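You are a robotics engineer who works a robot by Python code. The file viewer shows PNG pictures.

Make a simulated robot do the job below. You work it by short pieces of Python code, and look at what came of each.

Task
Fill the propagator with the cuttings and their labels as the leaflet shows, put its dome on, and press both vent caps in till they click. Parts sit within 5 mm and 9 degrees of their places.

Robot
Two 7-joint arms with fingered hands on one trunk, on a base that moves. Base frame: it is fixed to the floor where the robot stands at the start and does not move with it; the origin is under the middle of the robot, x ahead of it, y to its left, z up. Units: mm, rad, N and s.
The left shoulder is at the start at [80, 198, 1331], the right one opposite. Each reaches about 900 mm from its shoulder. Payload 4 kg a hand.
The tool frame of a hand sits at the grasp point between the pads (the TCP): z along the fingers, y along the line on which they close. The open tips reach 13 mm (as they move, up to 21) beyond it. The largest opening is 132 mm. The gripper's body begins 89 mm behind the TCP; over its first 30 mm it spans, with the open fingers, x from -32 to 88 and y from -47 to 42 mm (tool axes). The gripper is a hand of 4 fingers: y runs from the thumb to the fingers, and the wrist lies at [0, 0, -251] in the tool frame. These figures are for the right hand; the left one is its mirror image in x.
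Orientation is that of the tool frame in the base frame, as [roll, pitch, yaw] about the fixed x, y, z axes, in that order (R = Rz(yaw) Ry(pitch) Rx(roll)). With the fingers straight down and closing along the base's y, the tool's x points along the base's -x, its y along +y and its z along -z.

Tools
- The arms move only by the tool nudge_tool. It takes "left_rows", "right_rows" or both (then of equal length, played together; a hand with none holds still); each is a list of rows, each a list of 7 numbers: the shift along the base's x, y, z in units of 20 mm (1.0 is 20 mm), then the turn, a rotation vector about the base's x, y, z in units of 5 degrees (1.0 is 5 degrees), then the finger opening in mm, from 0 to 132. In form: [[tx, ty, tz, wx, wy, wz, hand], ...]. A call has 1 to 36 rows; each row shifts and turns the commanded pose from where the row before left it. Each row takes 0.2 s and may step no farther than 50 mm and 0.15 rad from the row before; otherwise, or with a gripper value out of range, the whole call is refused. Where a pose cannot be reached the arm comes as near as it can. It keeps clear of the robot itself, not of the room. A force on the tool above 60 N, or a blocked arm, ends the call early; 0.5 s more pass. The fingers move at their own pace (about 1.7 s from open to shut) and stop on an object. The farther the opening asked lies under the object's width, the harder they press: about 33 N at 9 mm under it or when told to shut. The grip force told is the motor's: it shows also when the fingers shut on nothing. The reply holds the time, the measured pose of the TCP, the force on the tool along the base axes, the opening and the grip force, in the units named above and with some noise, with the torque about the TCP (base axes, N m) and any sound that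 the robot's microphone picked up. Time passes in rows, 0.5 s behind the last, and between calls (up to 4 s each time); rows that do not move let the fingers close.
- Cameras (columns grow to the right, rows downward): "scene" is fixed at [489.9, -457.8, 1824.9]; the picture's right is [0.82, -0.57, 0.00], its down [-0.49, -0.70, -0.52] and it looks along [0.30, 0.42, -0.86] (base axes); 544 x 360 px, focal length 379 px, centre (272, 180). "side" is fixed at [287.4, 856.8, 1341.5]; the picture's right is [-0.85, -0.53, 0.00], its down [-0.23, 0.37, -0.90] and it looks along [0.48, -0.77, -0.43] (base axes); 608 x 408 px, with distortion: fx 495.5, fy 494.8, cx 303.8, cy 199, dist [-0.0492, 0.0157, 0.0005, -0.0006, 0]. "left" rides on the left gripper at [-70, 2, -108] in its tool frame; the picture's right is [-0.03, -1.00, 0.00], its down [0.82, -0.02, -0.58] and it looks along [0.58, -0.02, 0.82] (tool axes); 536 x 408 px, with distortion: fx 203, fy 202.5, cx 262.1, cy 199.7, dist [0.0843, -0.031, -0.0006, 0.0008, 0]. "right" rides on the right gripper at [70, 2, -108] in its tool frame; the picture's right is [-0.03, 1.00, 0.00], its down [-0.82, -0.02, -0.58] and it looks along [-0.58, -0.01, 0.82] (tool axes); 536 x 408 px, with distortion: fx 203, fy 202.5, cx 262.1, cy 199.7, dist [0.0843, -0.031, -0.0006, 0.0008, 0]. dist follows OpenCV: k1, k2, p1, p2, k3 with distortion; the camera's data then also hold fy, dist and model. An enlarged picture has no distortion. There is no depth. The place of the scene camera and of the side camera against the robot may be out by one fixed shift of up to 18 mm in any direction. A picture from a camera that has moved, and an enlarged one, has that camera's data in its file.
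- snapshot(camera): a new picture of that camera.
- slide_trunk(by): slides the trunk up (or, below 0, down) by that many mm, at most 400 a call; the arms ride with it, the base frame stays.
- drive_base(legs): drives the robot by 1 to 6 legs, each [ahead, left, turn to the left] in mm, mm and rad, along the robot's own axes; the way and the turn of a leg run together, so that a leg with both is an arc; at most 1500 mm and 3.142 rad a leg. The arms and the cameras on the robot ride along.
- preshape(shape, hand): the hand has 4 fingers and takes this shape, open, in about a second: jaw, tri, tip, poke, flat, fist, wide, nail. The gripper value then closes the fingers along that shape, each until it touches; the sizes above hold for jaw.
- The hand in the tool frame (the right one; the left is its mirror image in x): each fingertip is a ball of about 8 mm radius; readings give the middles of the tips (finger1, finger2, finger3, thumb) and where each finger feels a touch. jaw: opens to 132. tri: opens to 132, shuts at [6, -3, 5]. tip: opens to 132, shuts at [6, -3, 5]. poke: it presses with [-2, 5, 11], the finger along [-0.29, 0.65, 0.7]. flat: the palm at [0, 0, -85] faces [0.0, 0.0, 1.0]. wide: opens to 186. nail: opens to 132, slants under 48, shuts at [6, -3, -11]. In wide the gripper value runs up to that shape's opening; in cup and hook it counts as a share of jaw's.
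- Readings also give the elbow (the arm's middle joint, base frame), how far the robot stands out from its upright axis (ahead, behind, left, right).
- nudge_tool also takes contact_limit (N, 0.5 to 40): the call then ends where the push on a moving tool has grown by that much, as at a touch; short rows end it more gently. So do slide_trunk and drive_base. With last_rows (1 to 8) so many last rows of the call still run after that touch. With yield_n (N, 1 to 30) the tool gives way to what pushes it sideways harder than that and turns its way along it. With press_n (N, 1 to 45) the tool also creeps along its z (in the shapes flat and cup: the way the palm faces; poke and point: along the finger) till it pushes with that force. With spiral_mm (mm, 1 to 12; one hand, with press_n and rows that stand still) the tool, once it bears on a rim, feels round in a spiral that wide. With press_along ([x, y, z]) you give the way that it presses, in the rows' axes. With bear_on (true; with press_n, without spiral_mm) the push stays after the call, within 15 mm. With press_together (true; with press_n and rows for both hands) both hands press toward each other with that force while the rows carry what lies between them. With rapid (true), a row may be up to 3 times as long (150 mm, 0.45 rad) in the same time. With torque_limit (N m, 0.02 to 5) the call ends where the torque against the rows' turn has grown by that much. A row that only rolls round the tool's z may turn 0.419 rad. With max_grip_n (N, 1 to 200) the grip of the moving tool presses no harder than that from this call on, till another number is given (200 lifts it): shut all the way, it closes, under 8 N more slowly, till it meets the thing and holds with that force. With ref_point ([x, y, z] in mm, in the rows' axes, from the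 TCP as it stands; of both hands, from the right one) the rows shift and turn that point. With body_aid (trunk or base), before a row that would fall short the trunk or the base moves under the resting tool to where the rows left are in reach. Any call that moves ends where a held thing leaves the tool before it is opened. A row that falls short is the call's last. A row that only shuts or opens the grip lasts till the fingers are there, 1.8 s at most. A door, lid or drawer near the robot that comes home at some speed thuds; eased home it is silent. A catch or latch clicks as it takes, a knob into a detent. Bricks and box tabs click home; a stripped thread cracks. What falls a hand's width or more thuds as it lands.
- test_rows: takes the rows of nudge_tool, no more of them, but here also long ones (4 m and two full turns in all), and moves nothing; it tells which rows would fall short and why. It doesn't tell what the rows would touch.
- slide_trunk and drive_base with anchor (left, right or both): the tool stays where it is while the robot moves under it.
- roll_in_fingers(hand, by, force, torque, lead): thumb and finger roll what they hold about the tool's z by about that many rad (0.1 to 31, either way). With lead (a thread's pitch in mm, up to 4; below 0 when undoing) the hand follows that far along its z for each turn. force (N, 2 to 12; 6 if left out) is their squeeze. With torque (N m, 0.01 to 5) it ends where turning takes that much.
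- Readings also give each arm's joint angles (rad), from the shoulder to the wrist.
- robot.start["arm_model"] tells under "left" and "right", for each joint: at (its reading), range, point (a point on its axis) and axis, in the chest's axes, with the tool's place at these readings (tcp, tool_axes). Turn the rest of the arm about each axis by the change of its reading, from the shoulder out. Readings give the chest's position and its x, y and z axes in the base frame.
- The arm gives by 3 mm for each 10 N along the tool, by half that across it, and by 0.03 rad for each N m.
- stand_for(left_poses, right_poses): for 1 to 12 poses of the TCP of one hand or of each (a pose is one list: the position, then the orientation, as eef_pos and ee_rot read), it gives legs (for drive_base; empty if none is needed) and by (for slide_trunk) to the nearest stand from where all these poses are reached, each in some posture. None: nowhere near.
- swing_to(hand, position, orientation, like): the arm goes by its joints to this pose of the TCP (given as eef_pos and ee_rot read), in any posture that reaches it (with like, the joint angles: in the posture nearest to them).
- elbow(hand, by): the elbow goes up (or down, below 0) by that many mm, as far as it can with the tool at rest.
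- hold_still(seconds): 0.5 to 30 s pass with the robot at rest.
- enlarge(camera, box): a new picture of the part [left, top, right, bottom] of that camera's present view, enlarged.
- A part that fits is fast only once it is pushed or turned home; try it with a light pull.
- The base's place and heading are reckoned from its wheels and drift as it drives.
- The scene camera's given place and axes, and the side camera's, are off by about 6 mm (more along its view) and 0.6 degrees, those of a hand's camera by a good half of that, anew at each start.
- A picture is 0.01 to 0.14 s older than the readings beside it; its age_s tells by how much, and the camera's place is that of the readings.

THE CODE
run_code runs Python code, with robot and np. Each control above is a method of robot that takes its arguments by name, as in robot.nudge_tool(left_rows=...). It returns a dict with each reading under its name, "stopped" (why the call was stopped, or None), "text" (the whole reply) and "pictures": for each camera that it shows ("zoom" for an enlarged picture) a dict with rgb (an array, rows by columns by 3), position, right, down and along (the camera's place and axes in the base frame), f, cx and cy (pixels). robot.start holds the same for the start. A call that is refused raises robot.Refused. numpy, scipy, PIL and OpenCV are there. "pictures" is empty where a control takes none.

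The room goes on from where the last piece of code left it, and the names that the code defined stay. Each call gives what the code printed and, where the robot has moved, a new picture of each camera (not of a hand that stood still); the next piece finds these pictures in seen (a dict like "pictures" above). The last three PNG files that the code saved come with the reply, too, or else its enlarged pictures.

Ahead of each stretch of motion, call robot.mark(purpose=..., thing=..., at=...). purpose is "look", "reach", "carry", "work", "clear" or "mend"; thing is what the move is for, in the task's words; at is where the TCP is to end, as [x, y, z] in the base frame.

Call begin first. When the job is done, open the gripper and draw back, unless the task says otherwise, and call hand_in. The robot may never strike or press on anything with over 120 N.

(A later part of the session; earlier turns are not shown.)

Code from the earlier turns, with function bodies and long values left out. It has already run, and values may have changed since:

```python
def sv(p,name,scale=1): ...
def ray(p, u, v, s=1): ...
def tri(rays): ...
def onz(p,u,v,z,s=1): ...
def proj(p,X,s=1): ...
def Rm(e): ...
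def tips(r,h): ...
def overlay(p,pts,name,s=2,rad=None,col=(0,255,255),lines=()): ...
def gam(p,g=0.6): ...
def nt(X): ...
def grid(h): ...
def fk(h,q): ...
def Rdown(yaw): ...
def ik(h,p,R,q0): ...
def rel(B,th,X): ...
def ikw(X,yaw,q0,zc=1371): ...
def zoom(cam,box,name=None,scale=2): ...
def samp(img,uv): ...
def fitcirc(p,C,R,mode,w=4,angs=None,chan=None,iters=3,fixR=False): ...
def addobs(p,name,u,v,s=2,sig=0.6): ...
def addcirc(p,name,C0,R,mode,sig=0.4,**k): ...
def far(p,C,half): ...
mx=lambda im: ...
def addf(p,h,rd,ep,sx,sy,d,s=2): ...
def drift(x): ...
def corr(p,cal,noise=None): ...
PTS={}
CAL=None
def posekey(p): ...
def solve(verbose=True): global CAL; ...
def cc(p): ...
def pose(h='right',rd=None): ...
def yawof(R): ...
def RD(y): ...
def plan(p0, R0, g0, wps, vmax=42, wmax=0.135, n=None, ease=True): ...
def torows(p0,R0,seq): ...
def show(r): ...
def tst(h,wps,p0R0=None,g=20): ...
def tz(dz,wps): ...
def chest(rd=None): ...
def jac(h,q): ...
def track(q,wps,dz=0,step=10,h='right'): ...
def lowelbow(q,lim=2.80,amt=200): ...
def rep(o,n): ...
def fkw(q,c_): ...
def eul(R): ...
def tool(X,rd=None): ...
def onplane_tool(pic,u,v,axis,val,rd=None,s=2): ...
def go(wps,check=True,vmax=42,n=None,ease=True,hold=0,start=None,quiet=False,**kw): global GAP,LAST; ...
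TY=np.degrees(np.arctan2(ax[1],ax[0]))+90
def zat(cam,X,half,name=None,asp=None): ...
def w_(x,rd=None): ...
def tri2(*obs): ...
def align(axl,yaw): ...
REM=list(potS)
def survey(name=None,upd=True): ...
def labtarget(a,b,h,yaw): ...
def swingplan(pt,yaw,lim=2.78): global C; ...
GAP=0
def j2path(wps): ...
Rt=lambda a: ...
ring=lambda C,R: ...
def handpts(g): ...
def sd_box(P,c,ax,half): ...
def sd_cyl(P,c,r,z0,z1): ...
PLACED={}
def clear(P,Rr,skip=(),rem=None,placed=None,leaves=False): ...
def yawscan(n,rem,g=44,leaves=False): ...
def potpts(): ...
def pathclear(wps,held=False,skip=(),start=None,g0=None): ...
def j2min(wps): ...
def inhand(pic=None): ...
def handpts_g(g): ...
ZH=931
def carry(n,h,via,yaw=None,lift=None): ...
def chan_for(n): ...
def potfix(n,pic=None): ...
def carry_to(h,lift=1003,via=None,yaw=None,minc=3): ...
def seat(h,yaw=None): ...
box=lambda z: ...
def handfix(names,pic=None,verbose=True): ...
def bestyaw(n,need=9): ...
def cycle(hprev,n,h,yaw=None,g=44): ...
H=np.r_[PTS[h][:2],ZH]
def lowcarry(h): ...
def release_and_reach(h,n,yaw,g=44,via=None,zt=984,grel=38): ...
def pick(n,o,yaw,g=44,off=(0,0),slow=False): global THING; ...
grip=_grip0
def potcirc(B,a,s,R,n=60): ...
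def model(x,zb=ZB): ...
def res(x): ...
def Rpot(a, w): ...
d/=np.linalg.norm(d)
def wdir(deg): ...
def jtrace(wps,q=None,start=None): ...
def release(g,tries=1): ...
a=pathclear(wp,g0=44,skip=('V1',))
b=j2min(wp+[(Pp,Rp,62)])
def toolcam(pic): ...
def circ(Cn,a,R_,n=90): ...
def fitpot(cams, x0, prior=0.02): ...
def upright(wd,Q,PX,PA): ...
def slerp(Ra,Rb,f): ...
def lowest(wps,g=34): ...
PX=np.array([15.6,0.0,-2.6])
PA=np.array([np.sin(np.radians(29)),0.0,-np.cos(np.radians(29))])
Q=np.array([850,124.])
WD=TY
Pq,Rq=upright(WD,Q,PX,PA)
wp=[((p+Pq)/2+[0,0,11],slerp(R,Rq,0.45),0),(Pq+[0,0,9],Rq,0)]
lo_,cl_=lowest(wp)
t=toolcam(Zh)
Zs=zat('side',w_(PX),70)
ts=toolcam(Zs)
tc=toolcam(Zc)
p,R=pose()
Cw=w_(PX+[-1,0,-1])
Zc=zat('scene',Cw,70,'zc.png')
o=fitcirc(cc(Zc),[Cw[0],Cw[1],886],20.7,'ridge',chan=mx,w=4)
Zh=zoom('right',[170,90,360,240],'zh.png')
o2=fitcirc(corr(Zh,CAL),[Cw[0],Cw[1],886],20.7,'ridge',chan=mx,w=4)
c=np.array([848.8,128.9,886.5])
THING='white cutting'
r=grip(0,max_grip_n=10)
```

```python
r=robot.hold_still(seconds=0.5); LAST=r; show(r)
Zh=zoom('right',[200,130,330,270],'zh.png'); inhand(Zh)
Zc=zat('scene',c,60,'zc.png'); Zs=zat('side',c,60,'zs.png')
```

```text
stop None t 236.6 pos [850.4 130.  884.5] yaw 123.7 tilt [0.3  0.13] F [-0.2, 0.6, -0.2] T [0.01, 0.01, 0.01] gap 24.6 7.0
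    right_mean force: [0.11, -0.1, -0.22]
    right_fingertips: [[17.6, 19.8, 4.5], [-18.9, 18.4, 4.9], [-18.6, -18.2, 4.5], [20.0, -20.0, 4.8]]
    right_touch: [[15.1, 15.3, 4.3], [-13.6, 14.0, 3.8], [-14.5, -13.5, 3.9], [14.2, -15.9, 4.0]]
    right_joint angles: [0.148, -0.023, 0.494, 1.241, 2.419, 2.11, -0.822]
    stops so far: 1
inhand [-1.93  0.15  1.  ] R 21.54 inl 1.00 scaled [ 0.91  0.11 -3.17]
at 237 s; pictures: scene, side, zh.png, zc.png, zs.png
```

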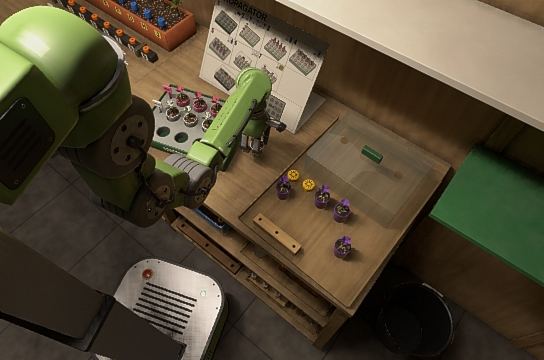

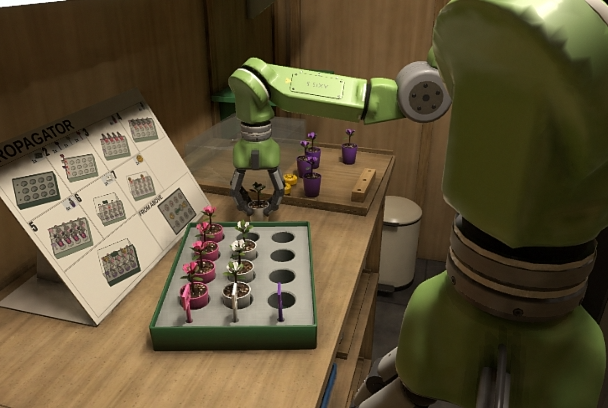

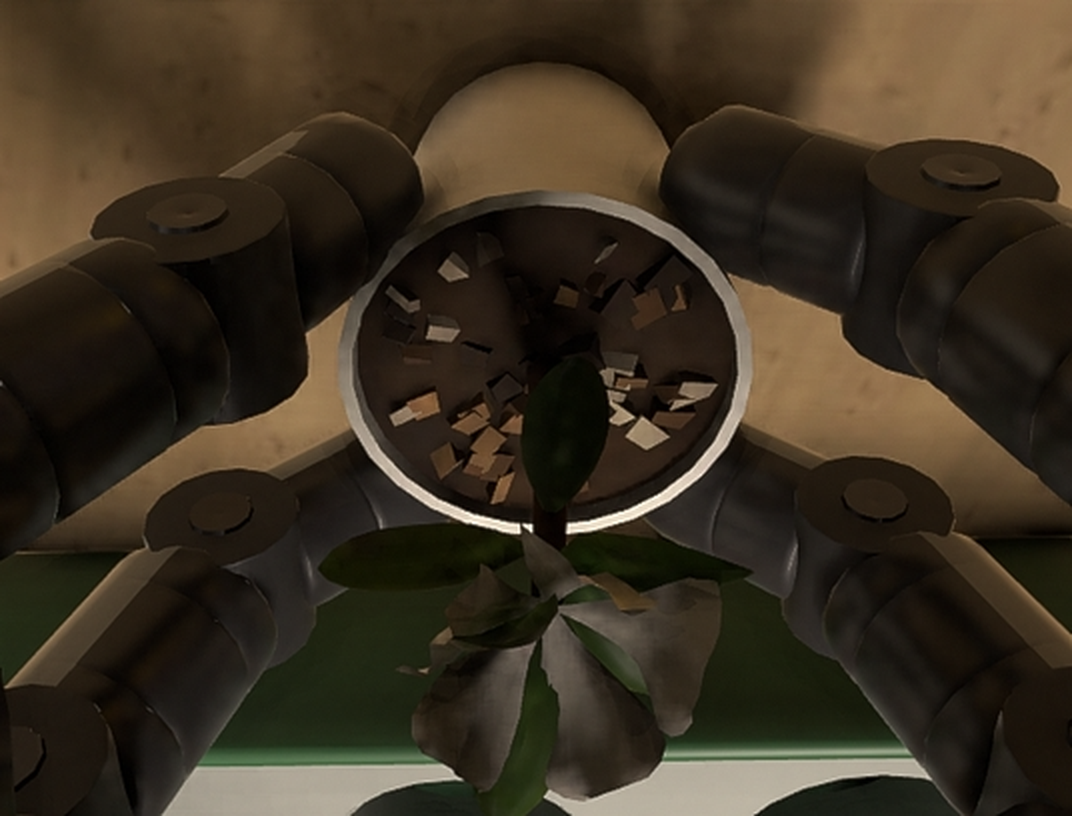

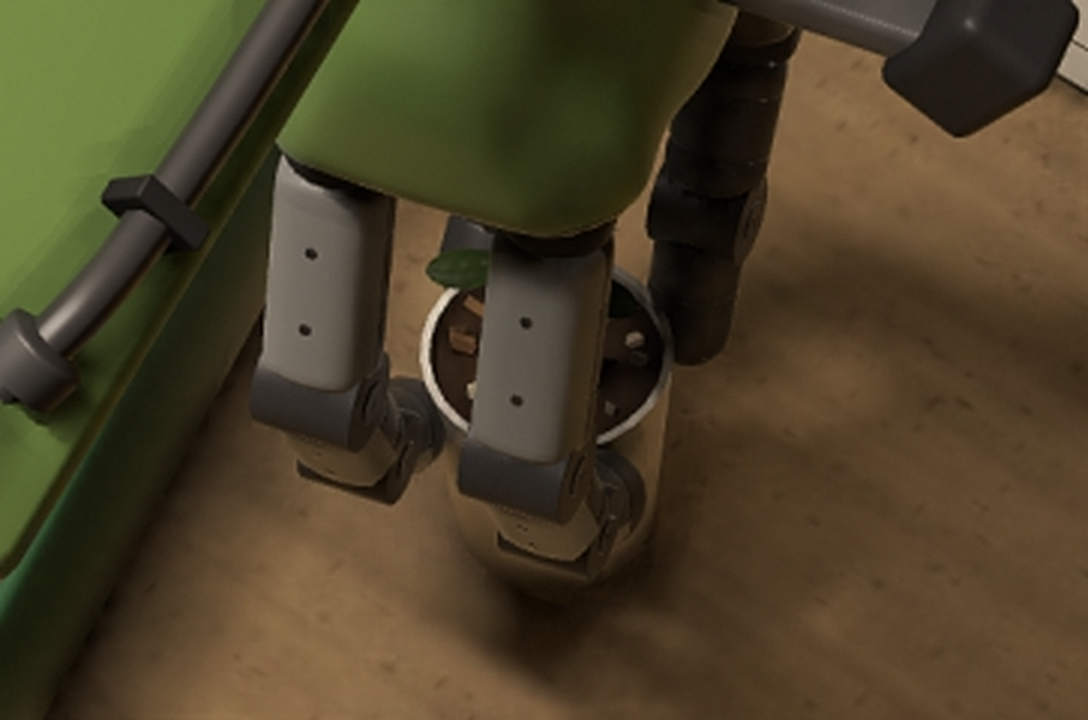

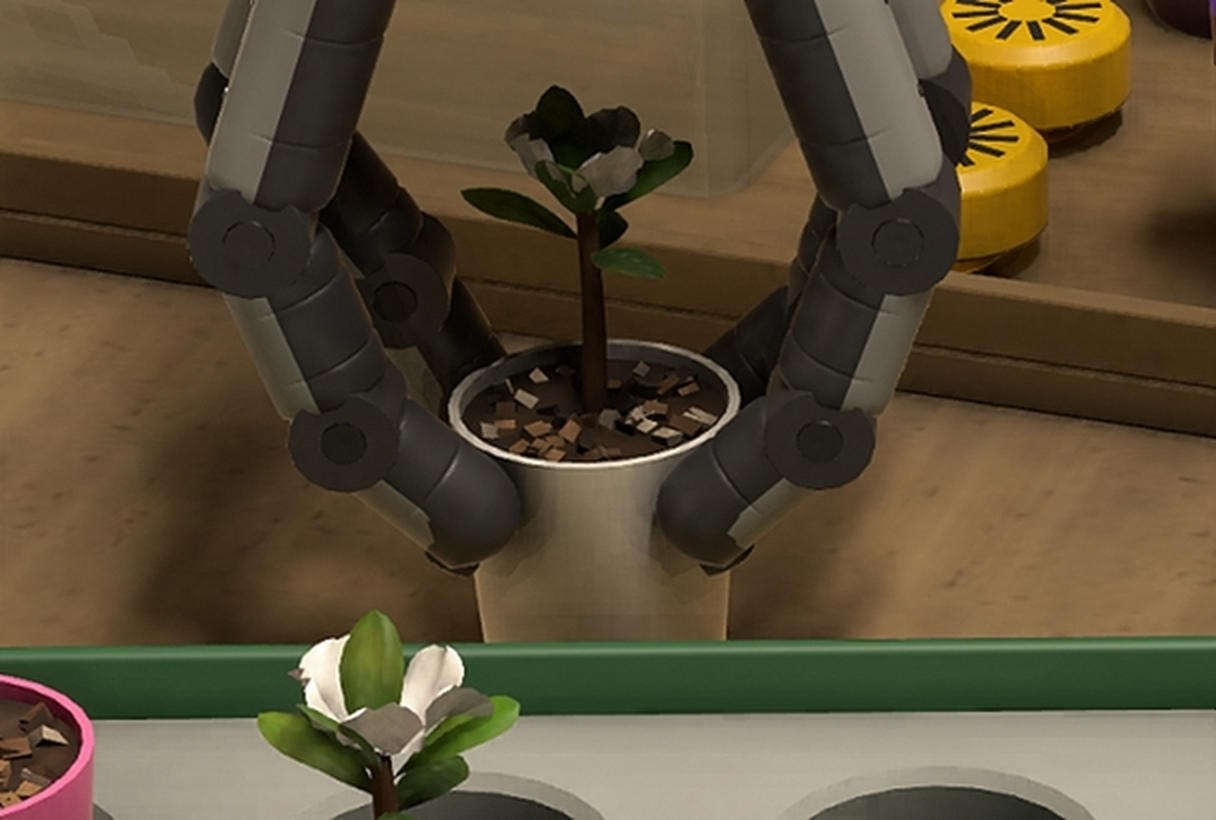

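```python
def seat(h,yaw=None,zt=890,offx=-1.0):
    yaw=TY if yaw is None else yaw
    free=[k+str(i) for k in 'bmf' for i in range(1,5) if k+str(i) not in PLACED and k+str(i)!=h and np.linalg.norm(PTS[k+str(i)]-PTS[h])<100]
    Zc=zoom('right',[100,0,430,250],'c.png'); D=handfix(free,Zc)
    d=np.median(D,0) if len(D) else np.array([.5,.5,0]); assert np.linalg.norm(d)<4.5
    p,R=pose(); q=PTS[h]+d-R@np.array([offx,0,0]); q[2]=zt; print('corr',(q-p)[:2])
    r=go([([q[0],q[1],p[2]-6],yaw,0),(q,yaw,0)],vmax=5,ease=False,contact_limit=3)
    z=pose()[0][2]; print('seat z',z); assert z<894.5
p,R=pose(); H=np.r_[PTS['m4'][:2],ZH]; d=H-p; d[2]=0; d/=np.linalg.norm(d)
wp=[([p[0],p[1],915],TY,0),([*(p+d*22)[:2],943],TY,0),([*(H-d*30)[:2],945],TY,0),(H,TY,0)]
a=pathclear(wp,held=True); b=j2min(wp); print(a,b); assert a[0][0]>3 and 'every' in b[2]
robot.mark(purpose='mend',thing=THING,at=[*PTS['m4'][:2],891])
r=go(wp); assert not r['stopped']
inhand(); seat('m4',zt=890,offx=-0.3)
Zs=zat('side',np.r_[PTS['m4'][:2],895],70,'zs.png')
```

```text
((9.6, 'b4', [805.0, 222.0, 935.0]), 58) (-0.06, 0.94, 'every row is in reach')
stop None t 238.6 pos [803.5 226.  932.1] yaw 123.9 tilt [-0.28 -0.05] F [0.6, -0.1, -0.4] T [-0.01, -0.03, -0.03] gap 23.9 10.2
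    right_fingertips: [[17.6, 19.8, 4.5], [-18.0, 16.8, 4.8], [-18.4, -16.5, 4.3], [18.7, -17.3, 4.1]]
    right_touch: [[15.2, 15.1, 3.6], [-14.5, 13.7, 3.9], [-15.1, -12.8, 3.3], [14.7, -14.7, 3.7]]
    right_joint angles: [-0.099, 0.028, 0.559, 1.236, 2.304, 2.302, -0.693]
    right joints allow a turn about the tool's z of: [3.665, -2.443]
    stops so far: 1
   err [ 0.74 -1.26  1.1 ] 6 rows
inhand [-1.02 -0.55  1.  ] R 20.99 inl 1.00 scaled [-0.04 -0.57 -0.44]
corr [-0.07  1.52]
stop None t 240.9 pos [802.7 228.6 889.6] yaw 124.3 tilt [-0.3   0.28] F [-0.7, 0.5, 0.0] T [0.0, 0.0, -0.03] gap 23.2 9.8
    right_fingertips: [[18.2, 18.9, 4.2], [-18.0, 16.8, 4.8], [-17.8, -17.1, 5.4], [19.7, -19.1, 5.6]]
    right_touch: [[16.4, 15.7, 4.3], [-14.2, 13.5, 4.2], [-15.6, -12.8, 4.4], [14.6, -15.4, 4.0]]
    right_joint angles: [-0.103, 0.065, 0.443, 1.206, 2.421, 2.115, -0.581]
    right joints allow a turn about the tool's z of: [3.491, -2.443]
    stops so far: 1
   err [-0.73  1.08 -0.4 ] 9 rows
seat z 889.6
at 241 s; pictures: scene, right, side, c.png, zs.png
```

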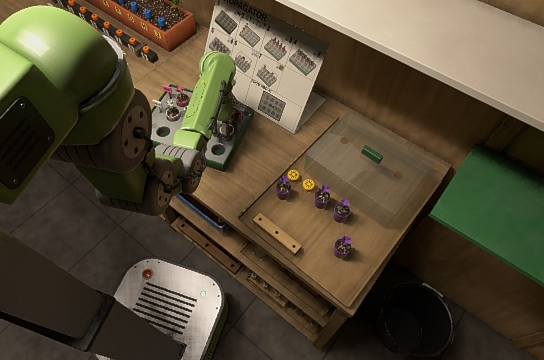

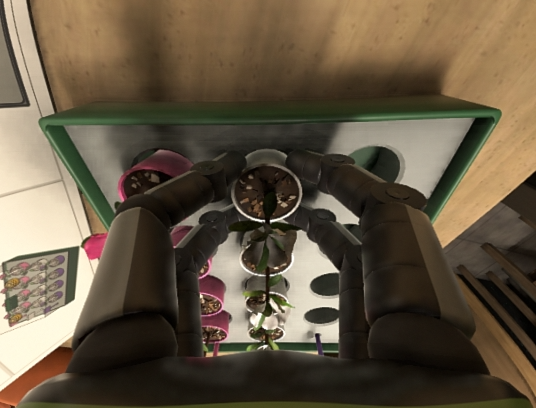

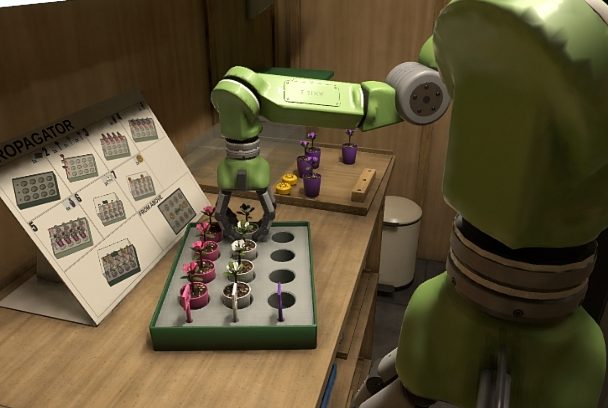

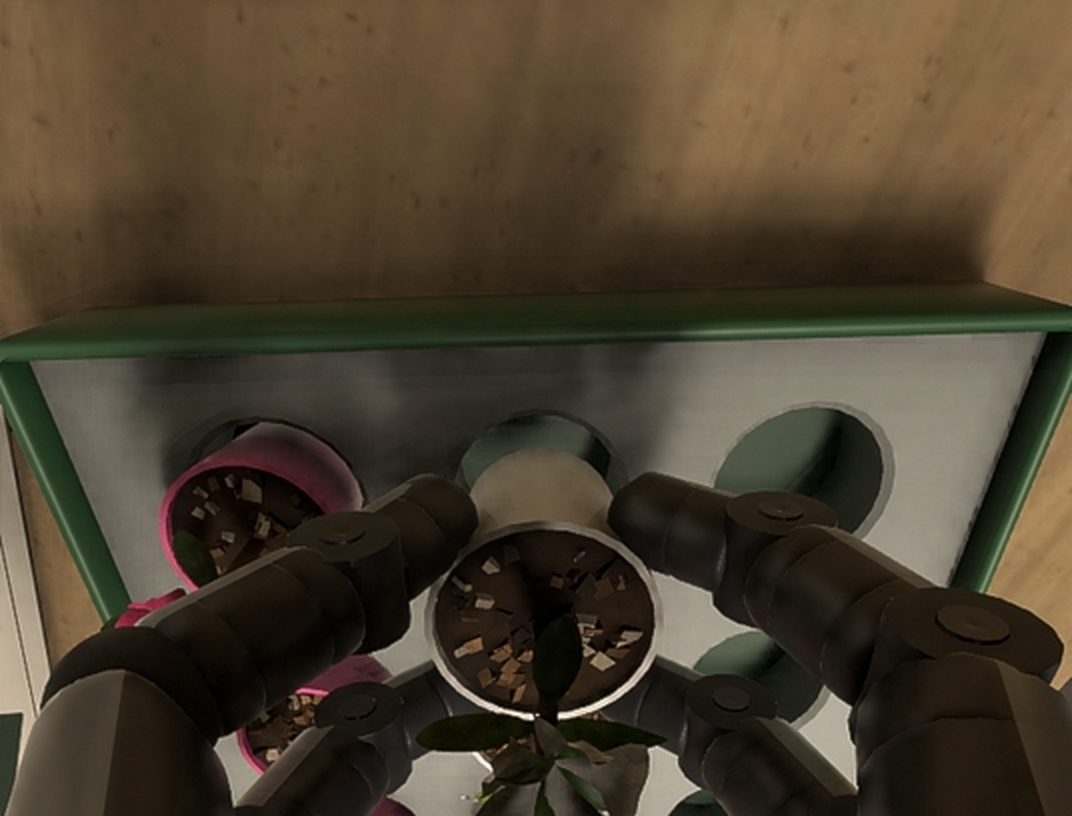

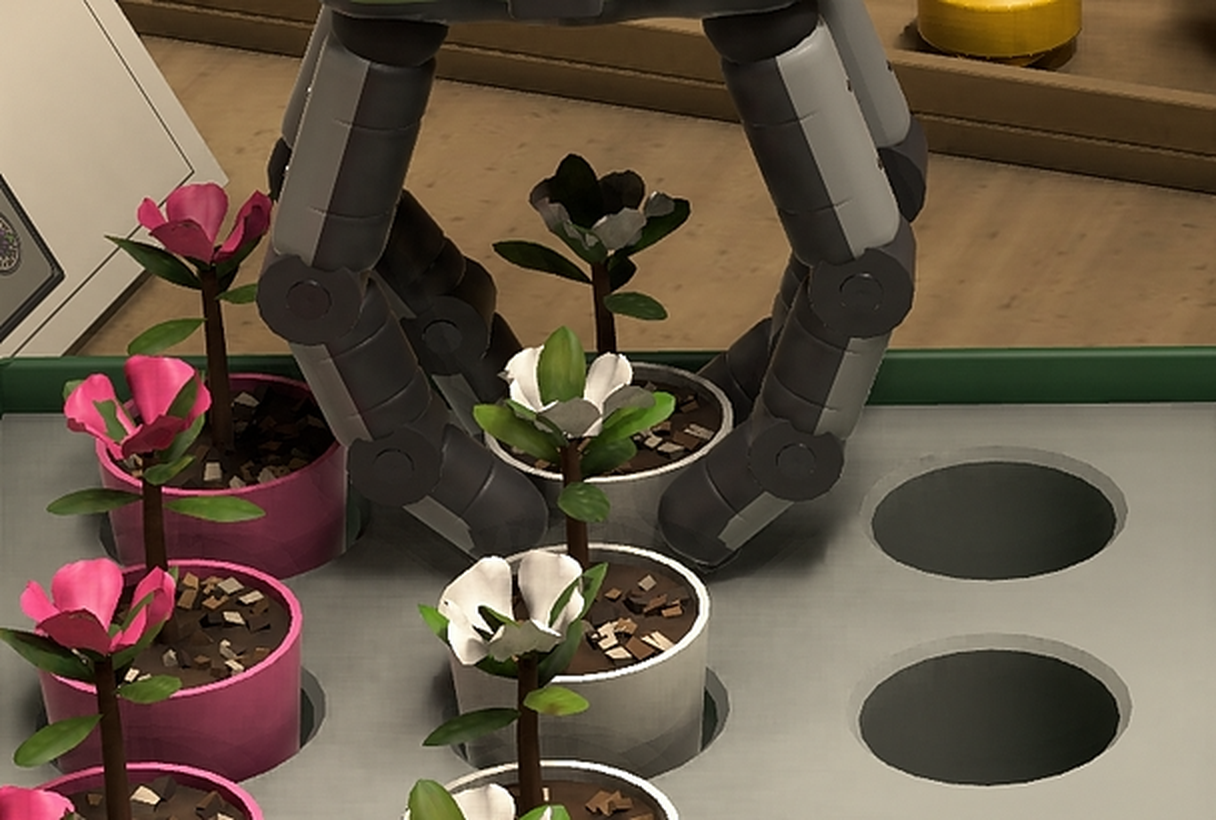

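```python
robot.mark(purpose='clear',thing='white cutting',at=(pose()[0]+[0,0,70]).tolist())
r=grip(38)
Zh=zoom('right',[170,110,360,260],'zh.png'); Zs=zat('side',np.r_[PTS['m4'][:2],895],70,'zs.png'); survey()
```

```text
stop None t 242.1 pos [802.5 228.  888.8] yaw 124.3 tilt [-0.2   0.35] F [-0.5, 0.1, 0.2] T [0.02, -0.02, -0.02] gap 39.4 0.1
    right_mean force: [-0.14, -0.17, -0.02]
    right_fingertips: [[18.0, 27.9, 5.4], [-18.3, 28.0, 4.6], [-18.3, -27.3, 4.7], [17.1, -26.6, 4.5]]
    right_joint angles: [-0.103, 0.061, 0.443, 1.208, 2.423, 2.114, -0.579]
    right joints allow a turn about the tool's z of: [3.491, -2.443]
    stops so far: 1
survey {'V2': (0.1, 0.98), 'V3': (0.5, 0.96), 'V4': (0.6, 0.94), 'V1': (0.8, 0.96)}
at 242 s; pictures: scene, right, side, zh.png, zs.png
```

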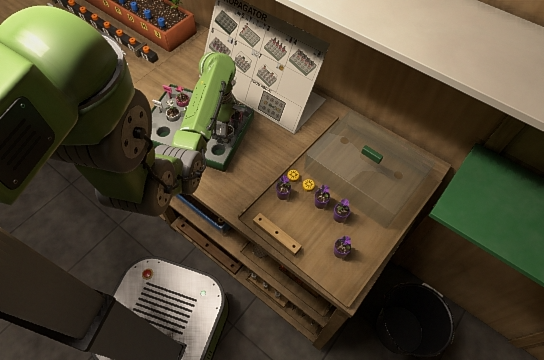

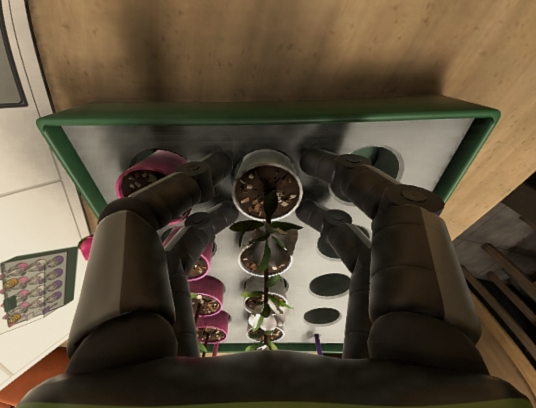

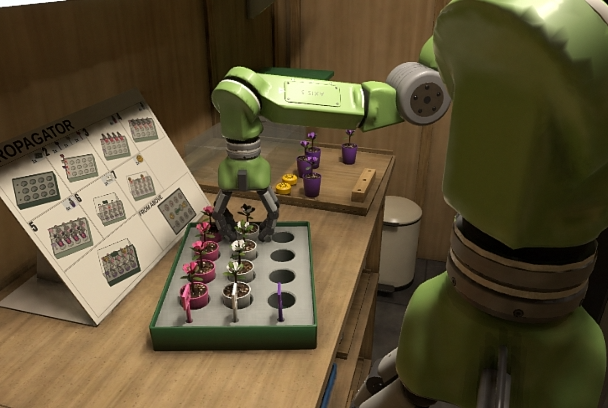

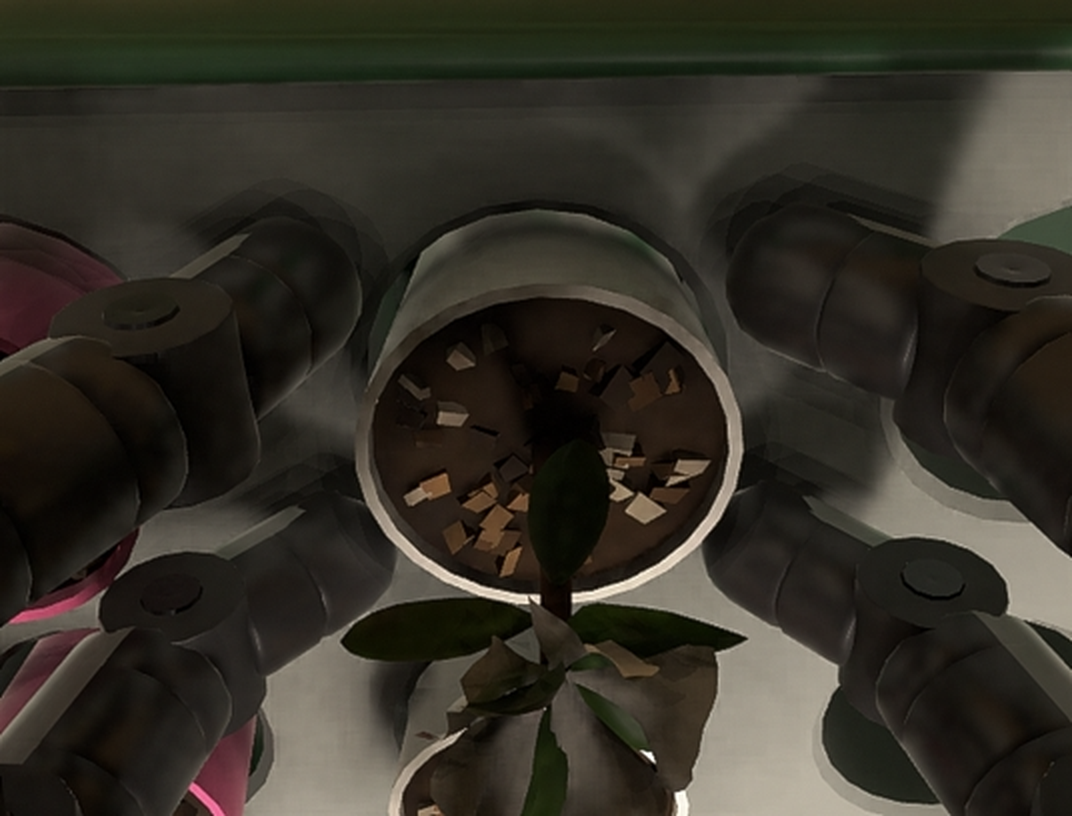

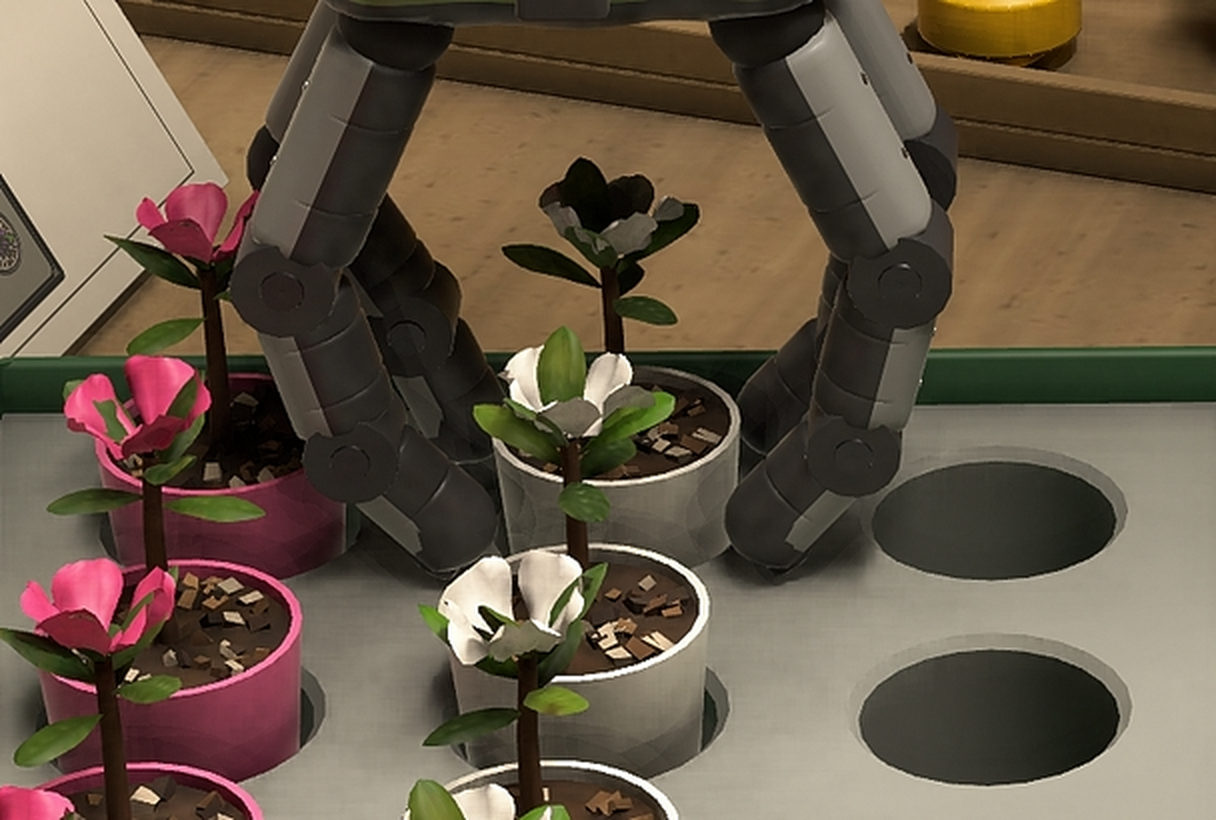

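```python
def release_and_reach(h,n,yaw,g=44,via=None,zt=984,grel=38):
    survey()
    p,R=pose(); c=PTS[n]; y0=yawof(R); Y=lambda f: y0+(yaw-y0)*f
    d=np.r_[c[:2]-p[:2],0]; L=np.linalg.norm(d); d/=L
    mid=p+d*L*0.55; rr_=mid[:2]-[485,-68]; mid[:2]=[485,-68]+rr_*max(1,350/np.linalg.norm(rr_))
    wp=[([p[0],p[1],p[2]+52],y0,grel),([*(p+d*28)[:2],zt-8],Y(0.04),grel),([*mid[:2],zt+2],Y(0.58),g),([*(c-d*35)[:2],zt-3],Y(0.98),g),([c[0],c[1],969],yaw,g)]
    PLACED[h]=True
    a=pathclear(wp,skip=(h,'rim'),g0=grel); b=j2min(wp); print(a,b)
    assert a[0][0]>-1.5 and a[1]>10 and b[0]>-0.66 and b[1]<2.9 and 'every' in b[2]
    if GAP<20:
        robot.mark(purpose='clear',thing=THING,at=(pose()[0]+[0,0,70]).tolist())
        release(grel)
    robot.mark(purpose='reach',thing={'P':'pink','W':'white','V':'purple'}[n[0]]+' cutting',at=[c[0],c[1],896])
    r=go(wp); assert not r['stopped'] and 'right_touch' not in r['text']
    return potfix(n)
def pick(n,o,yaw,g=44,off=(0,0),slow=False):
    global THING,LAST
    THING={'P':'pink','W':'white','V':'purple'}[n[0]]+' cutting'
    c=np.r_[o[0][:2]+off,897.3]; assert o[2]>0.65 and np.linalg.norm(o[0][:2]-PTS[n][:2])<4.5 and abs(o[1]-20.9)<0.9
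    r=go([(c+[0,0,52],yaw,g),(c+[0,0,12],yaw,g),(c,yaw,g)],vmax=12 if slow else 20)
    assert not r['stopped'] and abs(r['right_contact_force'][2])<3 and 'right_touch' not in r['text']
    r=grip(0,max_grip_n=10)
    four=lambda r: 'right_touch:' in r['text'] and r['text'].split('right_touch:')[1].split('\n')[0].count('[')==5
    if not four(r): r=robot.hold_still(seconds=0.5); LAST=r; show(r)
    assert 19<r['right_finger_gap']<31 and four(r)
    REM.remove(n)
def cycle(hprev,n,h,yaw=None,g=44):
    yaw=bestyaw(n) if yaw is None else yaw
    o=release_and_reach(hprev,n,yaw,g=g,grel=37)
    pick(n,o,yaw,g=g)
    carry_to(h,via=lowcarry(h)); seat(h,zt=890.5)
GAP=38
cycle('m4','V1','f1')
Zt=zoom('scene',[165,75,300,175],'zt.png',2)
```

```text
yaw V1 123.90875720042004 (np.float64(40.214542966139376), 'dome')
survey {'V2': (0.1, 0.98), 'V3': (0.5, 0.98), 'V4': (0.5, 0.91), 'V1': (0.9, 0.96)}
((0.7, 'b4', [802.0, 228.0, 894.0]), 75) (-0.44, 1.5, 'every row is in reach')
stop None t 245.1 pos [825.4 -38.4 970.4] yaw 123.8 tilt [ 0.15 -0.38] F [0.7, -0.4, -0.1] T [0.0, 0.0, -0.02] gap 43.1 0.1
    right_fingertips: [[17.9, 29.9, 6.0], [-17.8, 29.7, 4.8], [-18.3, -29.1, 5.7], [18.8, -30.2, 4.4]]
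    right_joint angles: [0.56, -0.435, 0.939, 1.419, 2.166, 2.48, -1.482]
    right joints allow a turn about the tool's z of: [4.712, -1.745]
    stops so far: 1
   err [-1.18  3.12  1.4 ] 10 rows
potfix V1 [-0.92  0.8 ] R 20.63 inl 0.98 50 tool [ 1.54  0.96 74.11]
stop None t 246.8 pos [825.2 -42.5 898.2] yaw 123.6 tilt [-0.    0.07] F [-0.4, 0.1, 0.6] T [-0.05, 0.01, -0.03] gap 43.1 0.0
    right_fingertips: [[17.9, 29.9, 6.0], [-17.8, 29.7, 4.8], [-18.3, -29.1, 5.7], [18.8, -30.2, 4.4]]
    right_joint angles: [0.574, -0.347, 0.695, 1.41, 2.375, 2.187, -1.292]
    right joints allow a turn about the tool's z of: [4.363, -1.745]
    stops so far: 1
   err [-0.45 -1.79  0.9 ] 6 rows
stop None t 248.1 pos [826.3 -42.5 896.4] yaw 123.6 tilt [-0.    0.07] F [0.1, 0.1, -0.1] T [0.01, 0.01, 0.03] gap 23.0 10.0
    right_mean force: [0.09, -0.03, -0.1]
    right_fingertips: [[18.2, 17.7, 5.6], [-18.0, 19.7, 4.7], [-17.9, -18.2, 5.9], [19.3, -18.3, 4.8]]
    right_touch: [[14.5, 13.6, 4.3], [-14.0, 14.9, 4.0], [-14.2, -15.2, 4.3], [15.3, -13.9, 3.8]]
    right_joint angles: [0.574, -0.347, 0.693, 1.41, 2.377, 2.183, -1.29]
    right joints allow a turn about the tool's z of: [4.363, -1.745]
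    stops so far: 1
lift 952 None
((9.5, 'm1', [644.0, 346.0, 936.0]), 115) (-0.41, 1.41, 'every row is in reach')
stop None t 251.9 pos [642.  348.7 933.4] yaw 124.2 tilt [-0.04 -0.1 ] F [0.9, 0.5, -0.6] T [0.04, -0.02, 0.01] gap 22.7 9.9
    right_fingertips: [[18.0, 17.1, 4.1], [-17.7, 18.8, 4.2], [-18.2, -18.6, 3.8], [19.1, -16.8, 4.3]]
    right_touch: [[15.2, 14.0, 4.3], [-14.9, 14.7, 3.4], [-14.8, -15.5, 4.0], [15.0, -14.2, 3.5]]
    right_joint angles: [-0.571, 0.096, 0.476, 1.251, 2.297, 2.306, -0.232]
    right joints allow a turn about the tool's z of: [3.316, -2.967]
    stops so far: 1
   err [ 0.62 -1.27  2.4 ] 14 rows
   f2 [0.25 0.76] 21.27 1.0 60
corr [0.19 1.21]
stop None t 254.1 pos [642.2 350.1 889.9] yaw 123.7 tilt [0.04 0.1 ] F [0.3, -0.1, -0.6] T [0.01, 0.02, 0.03] gap 23.1 10.0
    right_fingertips: [[18.0, 17.1, 4.1], [-17.7, 18.8, 4.2], [-18.2, -18.6, 3.8], [19.1, -16.8, 4.3]]
    right_touch: [[15.2, 14.6, 3.9], [-14.7, 15.6, 4.0], [-16.3, -15.4, 3.9], [14.9, -13.2, 3.8]]
    right_joint angles: [-0.571, 0.134, 0.363, 1.215, 2.416, 2.112, -0.103]
    right joints allow a turn about the tool's z of: [3.142, -2.967]
    stops so far: 1
   err [ 0.01  0.19 -0.6 ] 9 rows
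seat z 889.9
at 254 s; pictures: scene, right, side, c.png, zt.png
```

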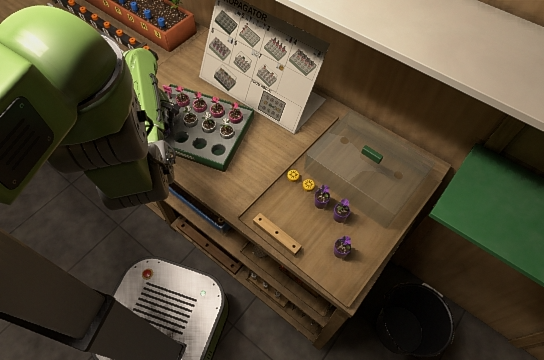

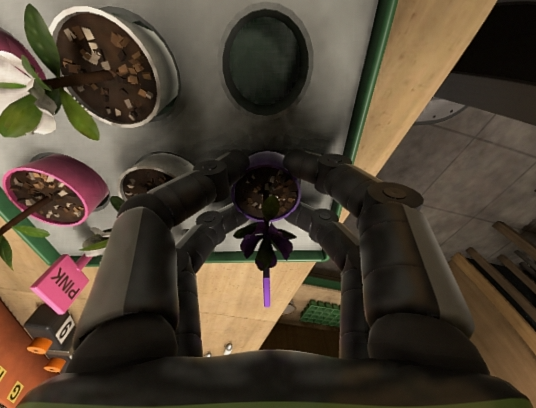

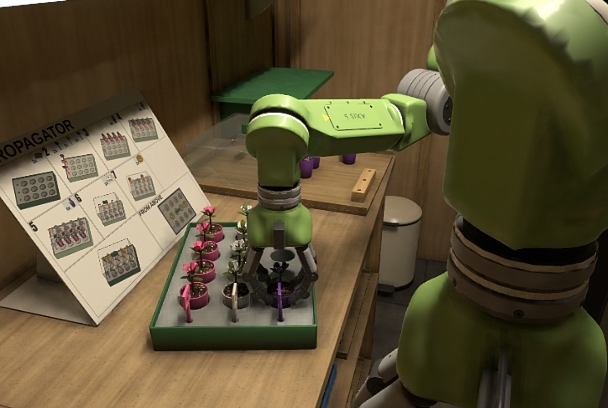

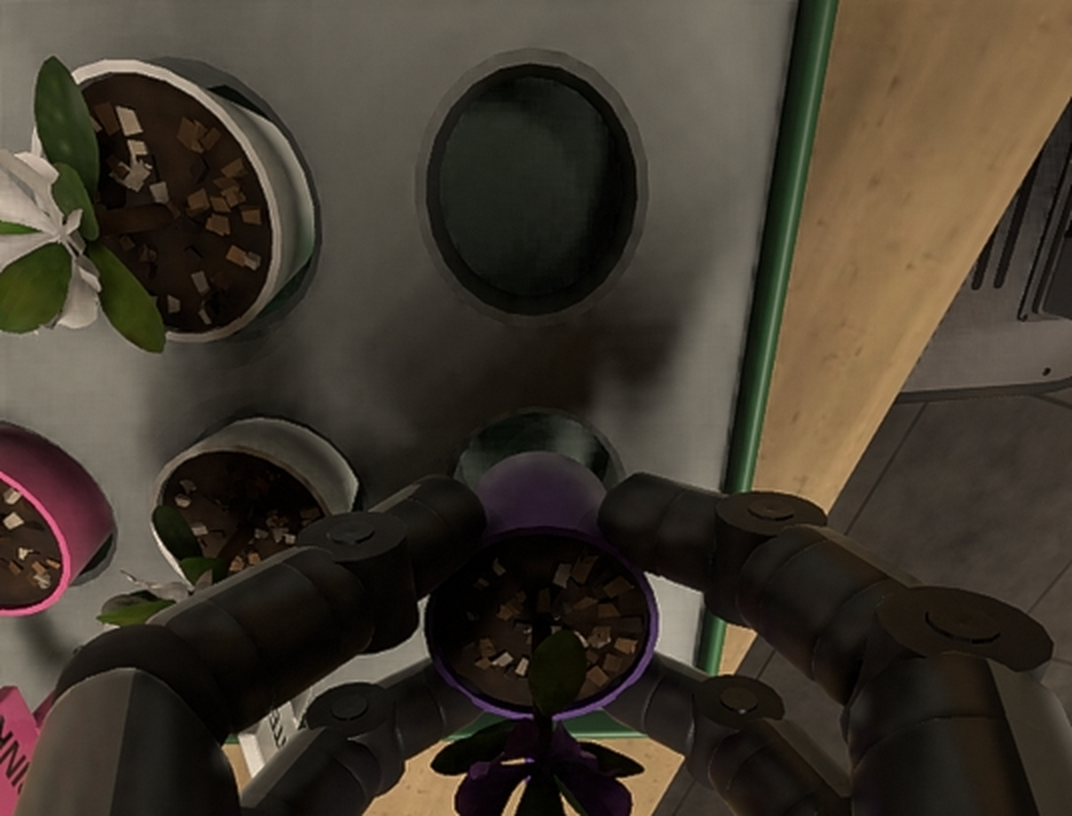

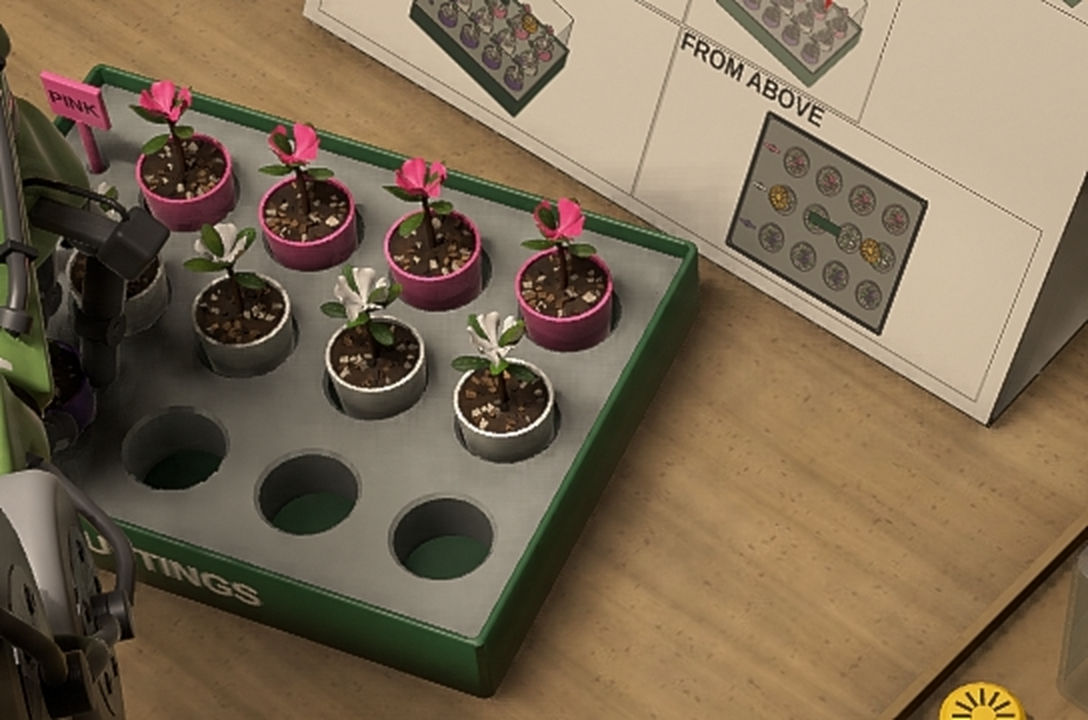

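```python
cycle('f1','V4','f2')
Zs=zat('side',np.r_[PTS['m2'][:2],895],130,'zs.png')
```

```text
yaw V4 123.90875720042004 (np.float64(26.647718711802103), 'V3')
survey {'V2': (0.1, 1.0), 'V3': (0.5, 0.96), 'V4': (0.6, 0.91)}
((1.9, 'm1', [642.0, 350.0, 901.0]), 110) (-0.48, 1.98, 'every row is in reach')
stop None t 255.6 pos [642.4 350.  889.5] yaw 123.7 tilt [0.11 0.21] F [0.0, 0.0, -0.3] T [-0.02, 0.0, 0.01] gap 33.3 0.0
    right_mean force: [-0.08, -0.21, 0.25]
    right_fingertips: [[17.7, 20.5, 3.9], [-17.6, 22.4, 4.2], [-17.4, -22.3, 4.5], [17.8, -23.1, 4.6]]
    right_joint angles: [-0.569, 0.134, 0.361, 1.216, 2.417, 2.108, -0.101]
    right joints allow a turn about the tool's z of: [3.142, -2.967]
    stops so far: 1
Traceback (most recent call last):
  File "code105", line 2, in <module>
    cycle('f1','V4','f2')
    ~~~~~^^^^^^^^^^^^^^^^
  File "code104", line 30, in cycle
    o=release_and_reach(hprev,n,yaw,g=g,grel=37)
  File "code104", line 13, in release_and_reach
    release(grel)
    ~~~~~~~^^^^^^
  File "code90", line 5, in release
    assert 'right_touch' not in r['text'] and np.abs(T[:,1]).min()>=g/2+8-2.5, 'not free'
           ^^^^^^^^^^^^^^^^^^^^^^^^^^^^^^^^^^^^^^^^^^^^^^^^^^^^^^^^^^^^^^^^^^
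AssertionError: not free
at 256 s; pictures: scene, right, side, 559_zoom.png
```

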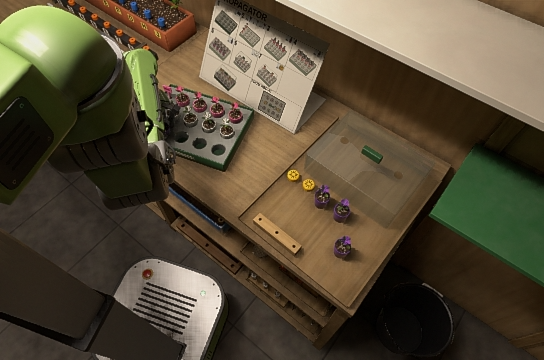

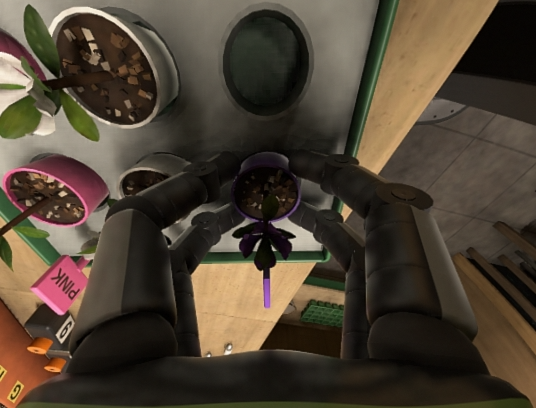

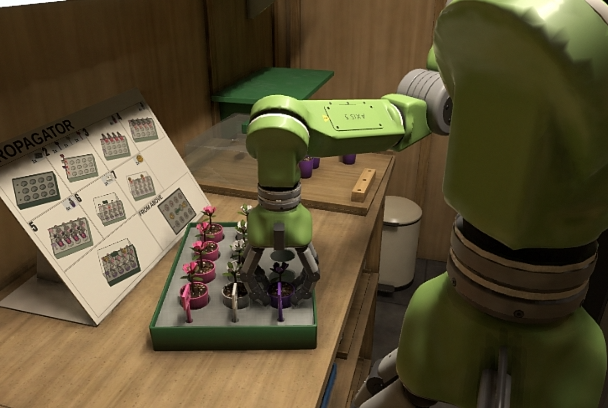

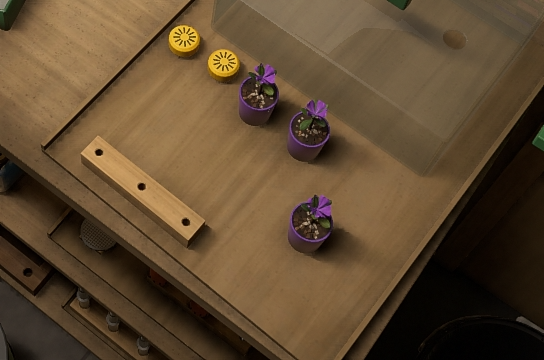

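```python
r=robot.hold_still(seconds=0.5); LAST=r; show(r)
Zh=zoom('right',[170,110,380,260],'zh.png'); Zs=zat('side',np.r_[PTS['f1'][:2],895],70,'zs.png')
```

```text
stop None t 256.2 pos [642.3 349.9 889.5] yaw 123.7 tilt [0.11 0.21] F [-0.3, 0.2, -0.3] T [0.0, -0.02, -0.03] gap 39.1 0.1
    right_mean force: [-0.06, -0.17, 0.34]
    right_fingertips: [[18.0, 27.3, 4.8], [-17.7, 28.2, 5.6], [-18.1, -27.4, 5.1], [18.0, -27.0, 4.5]]
    right_joint angles: [-0.571, 0.134, 0.361, 1.216, 2.417, 2.108, -0.101]
    stops so far: 1
at 256 s; pictures: scene, right, side, zh.png, zs.png
```

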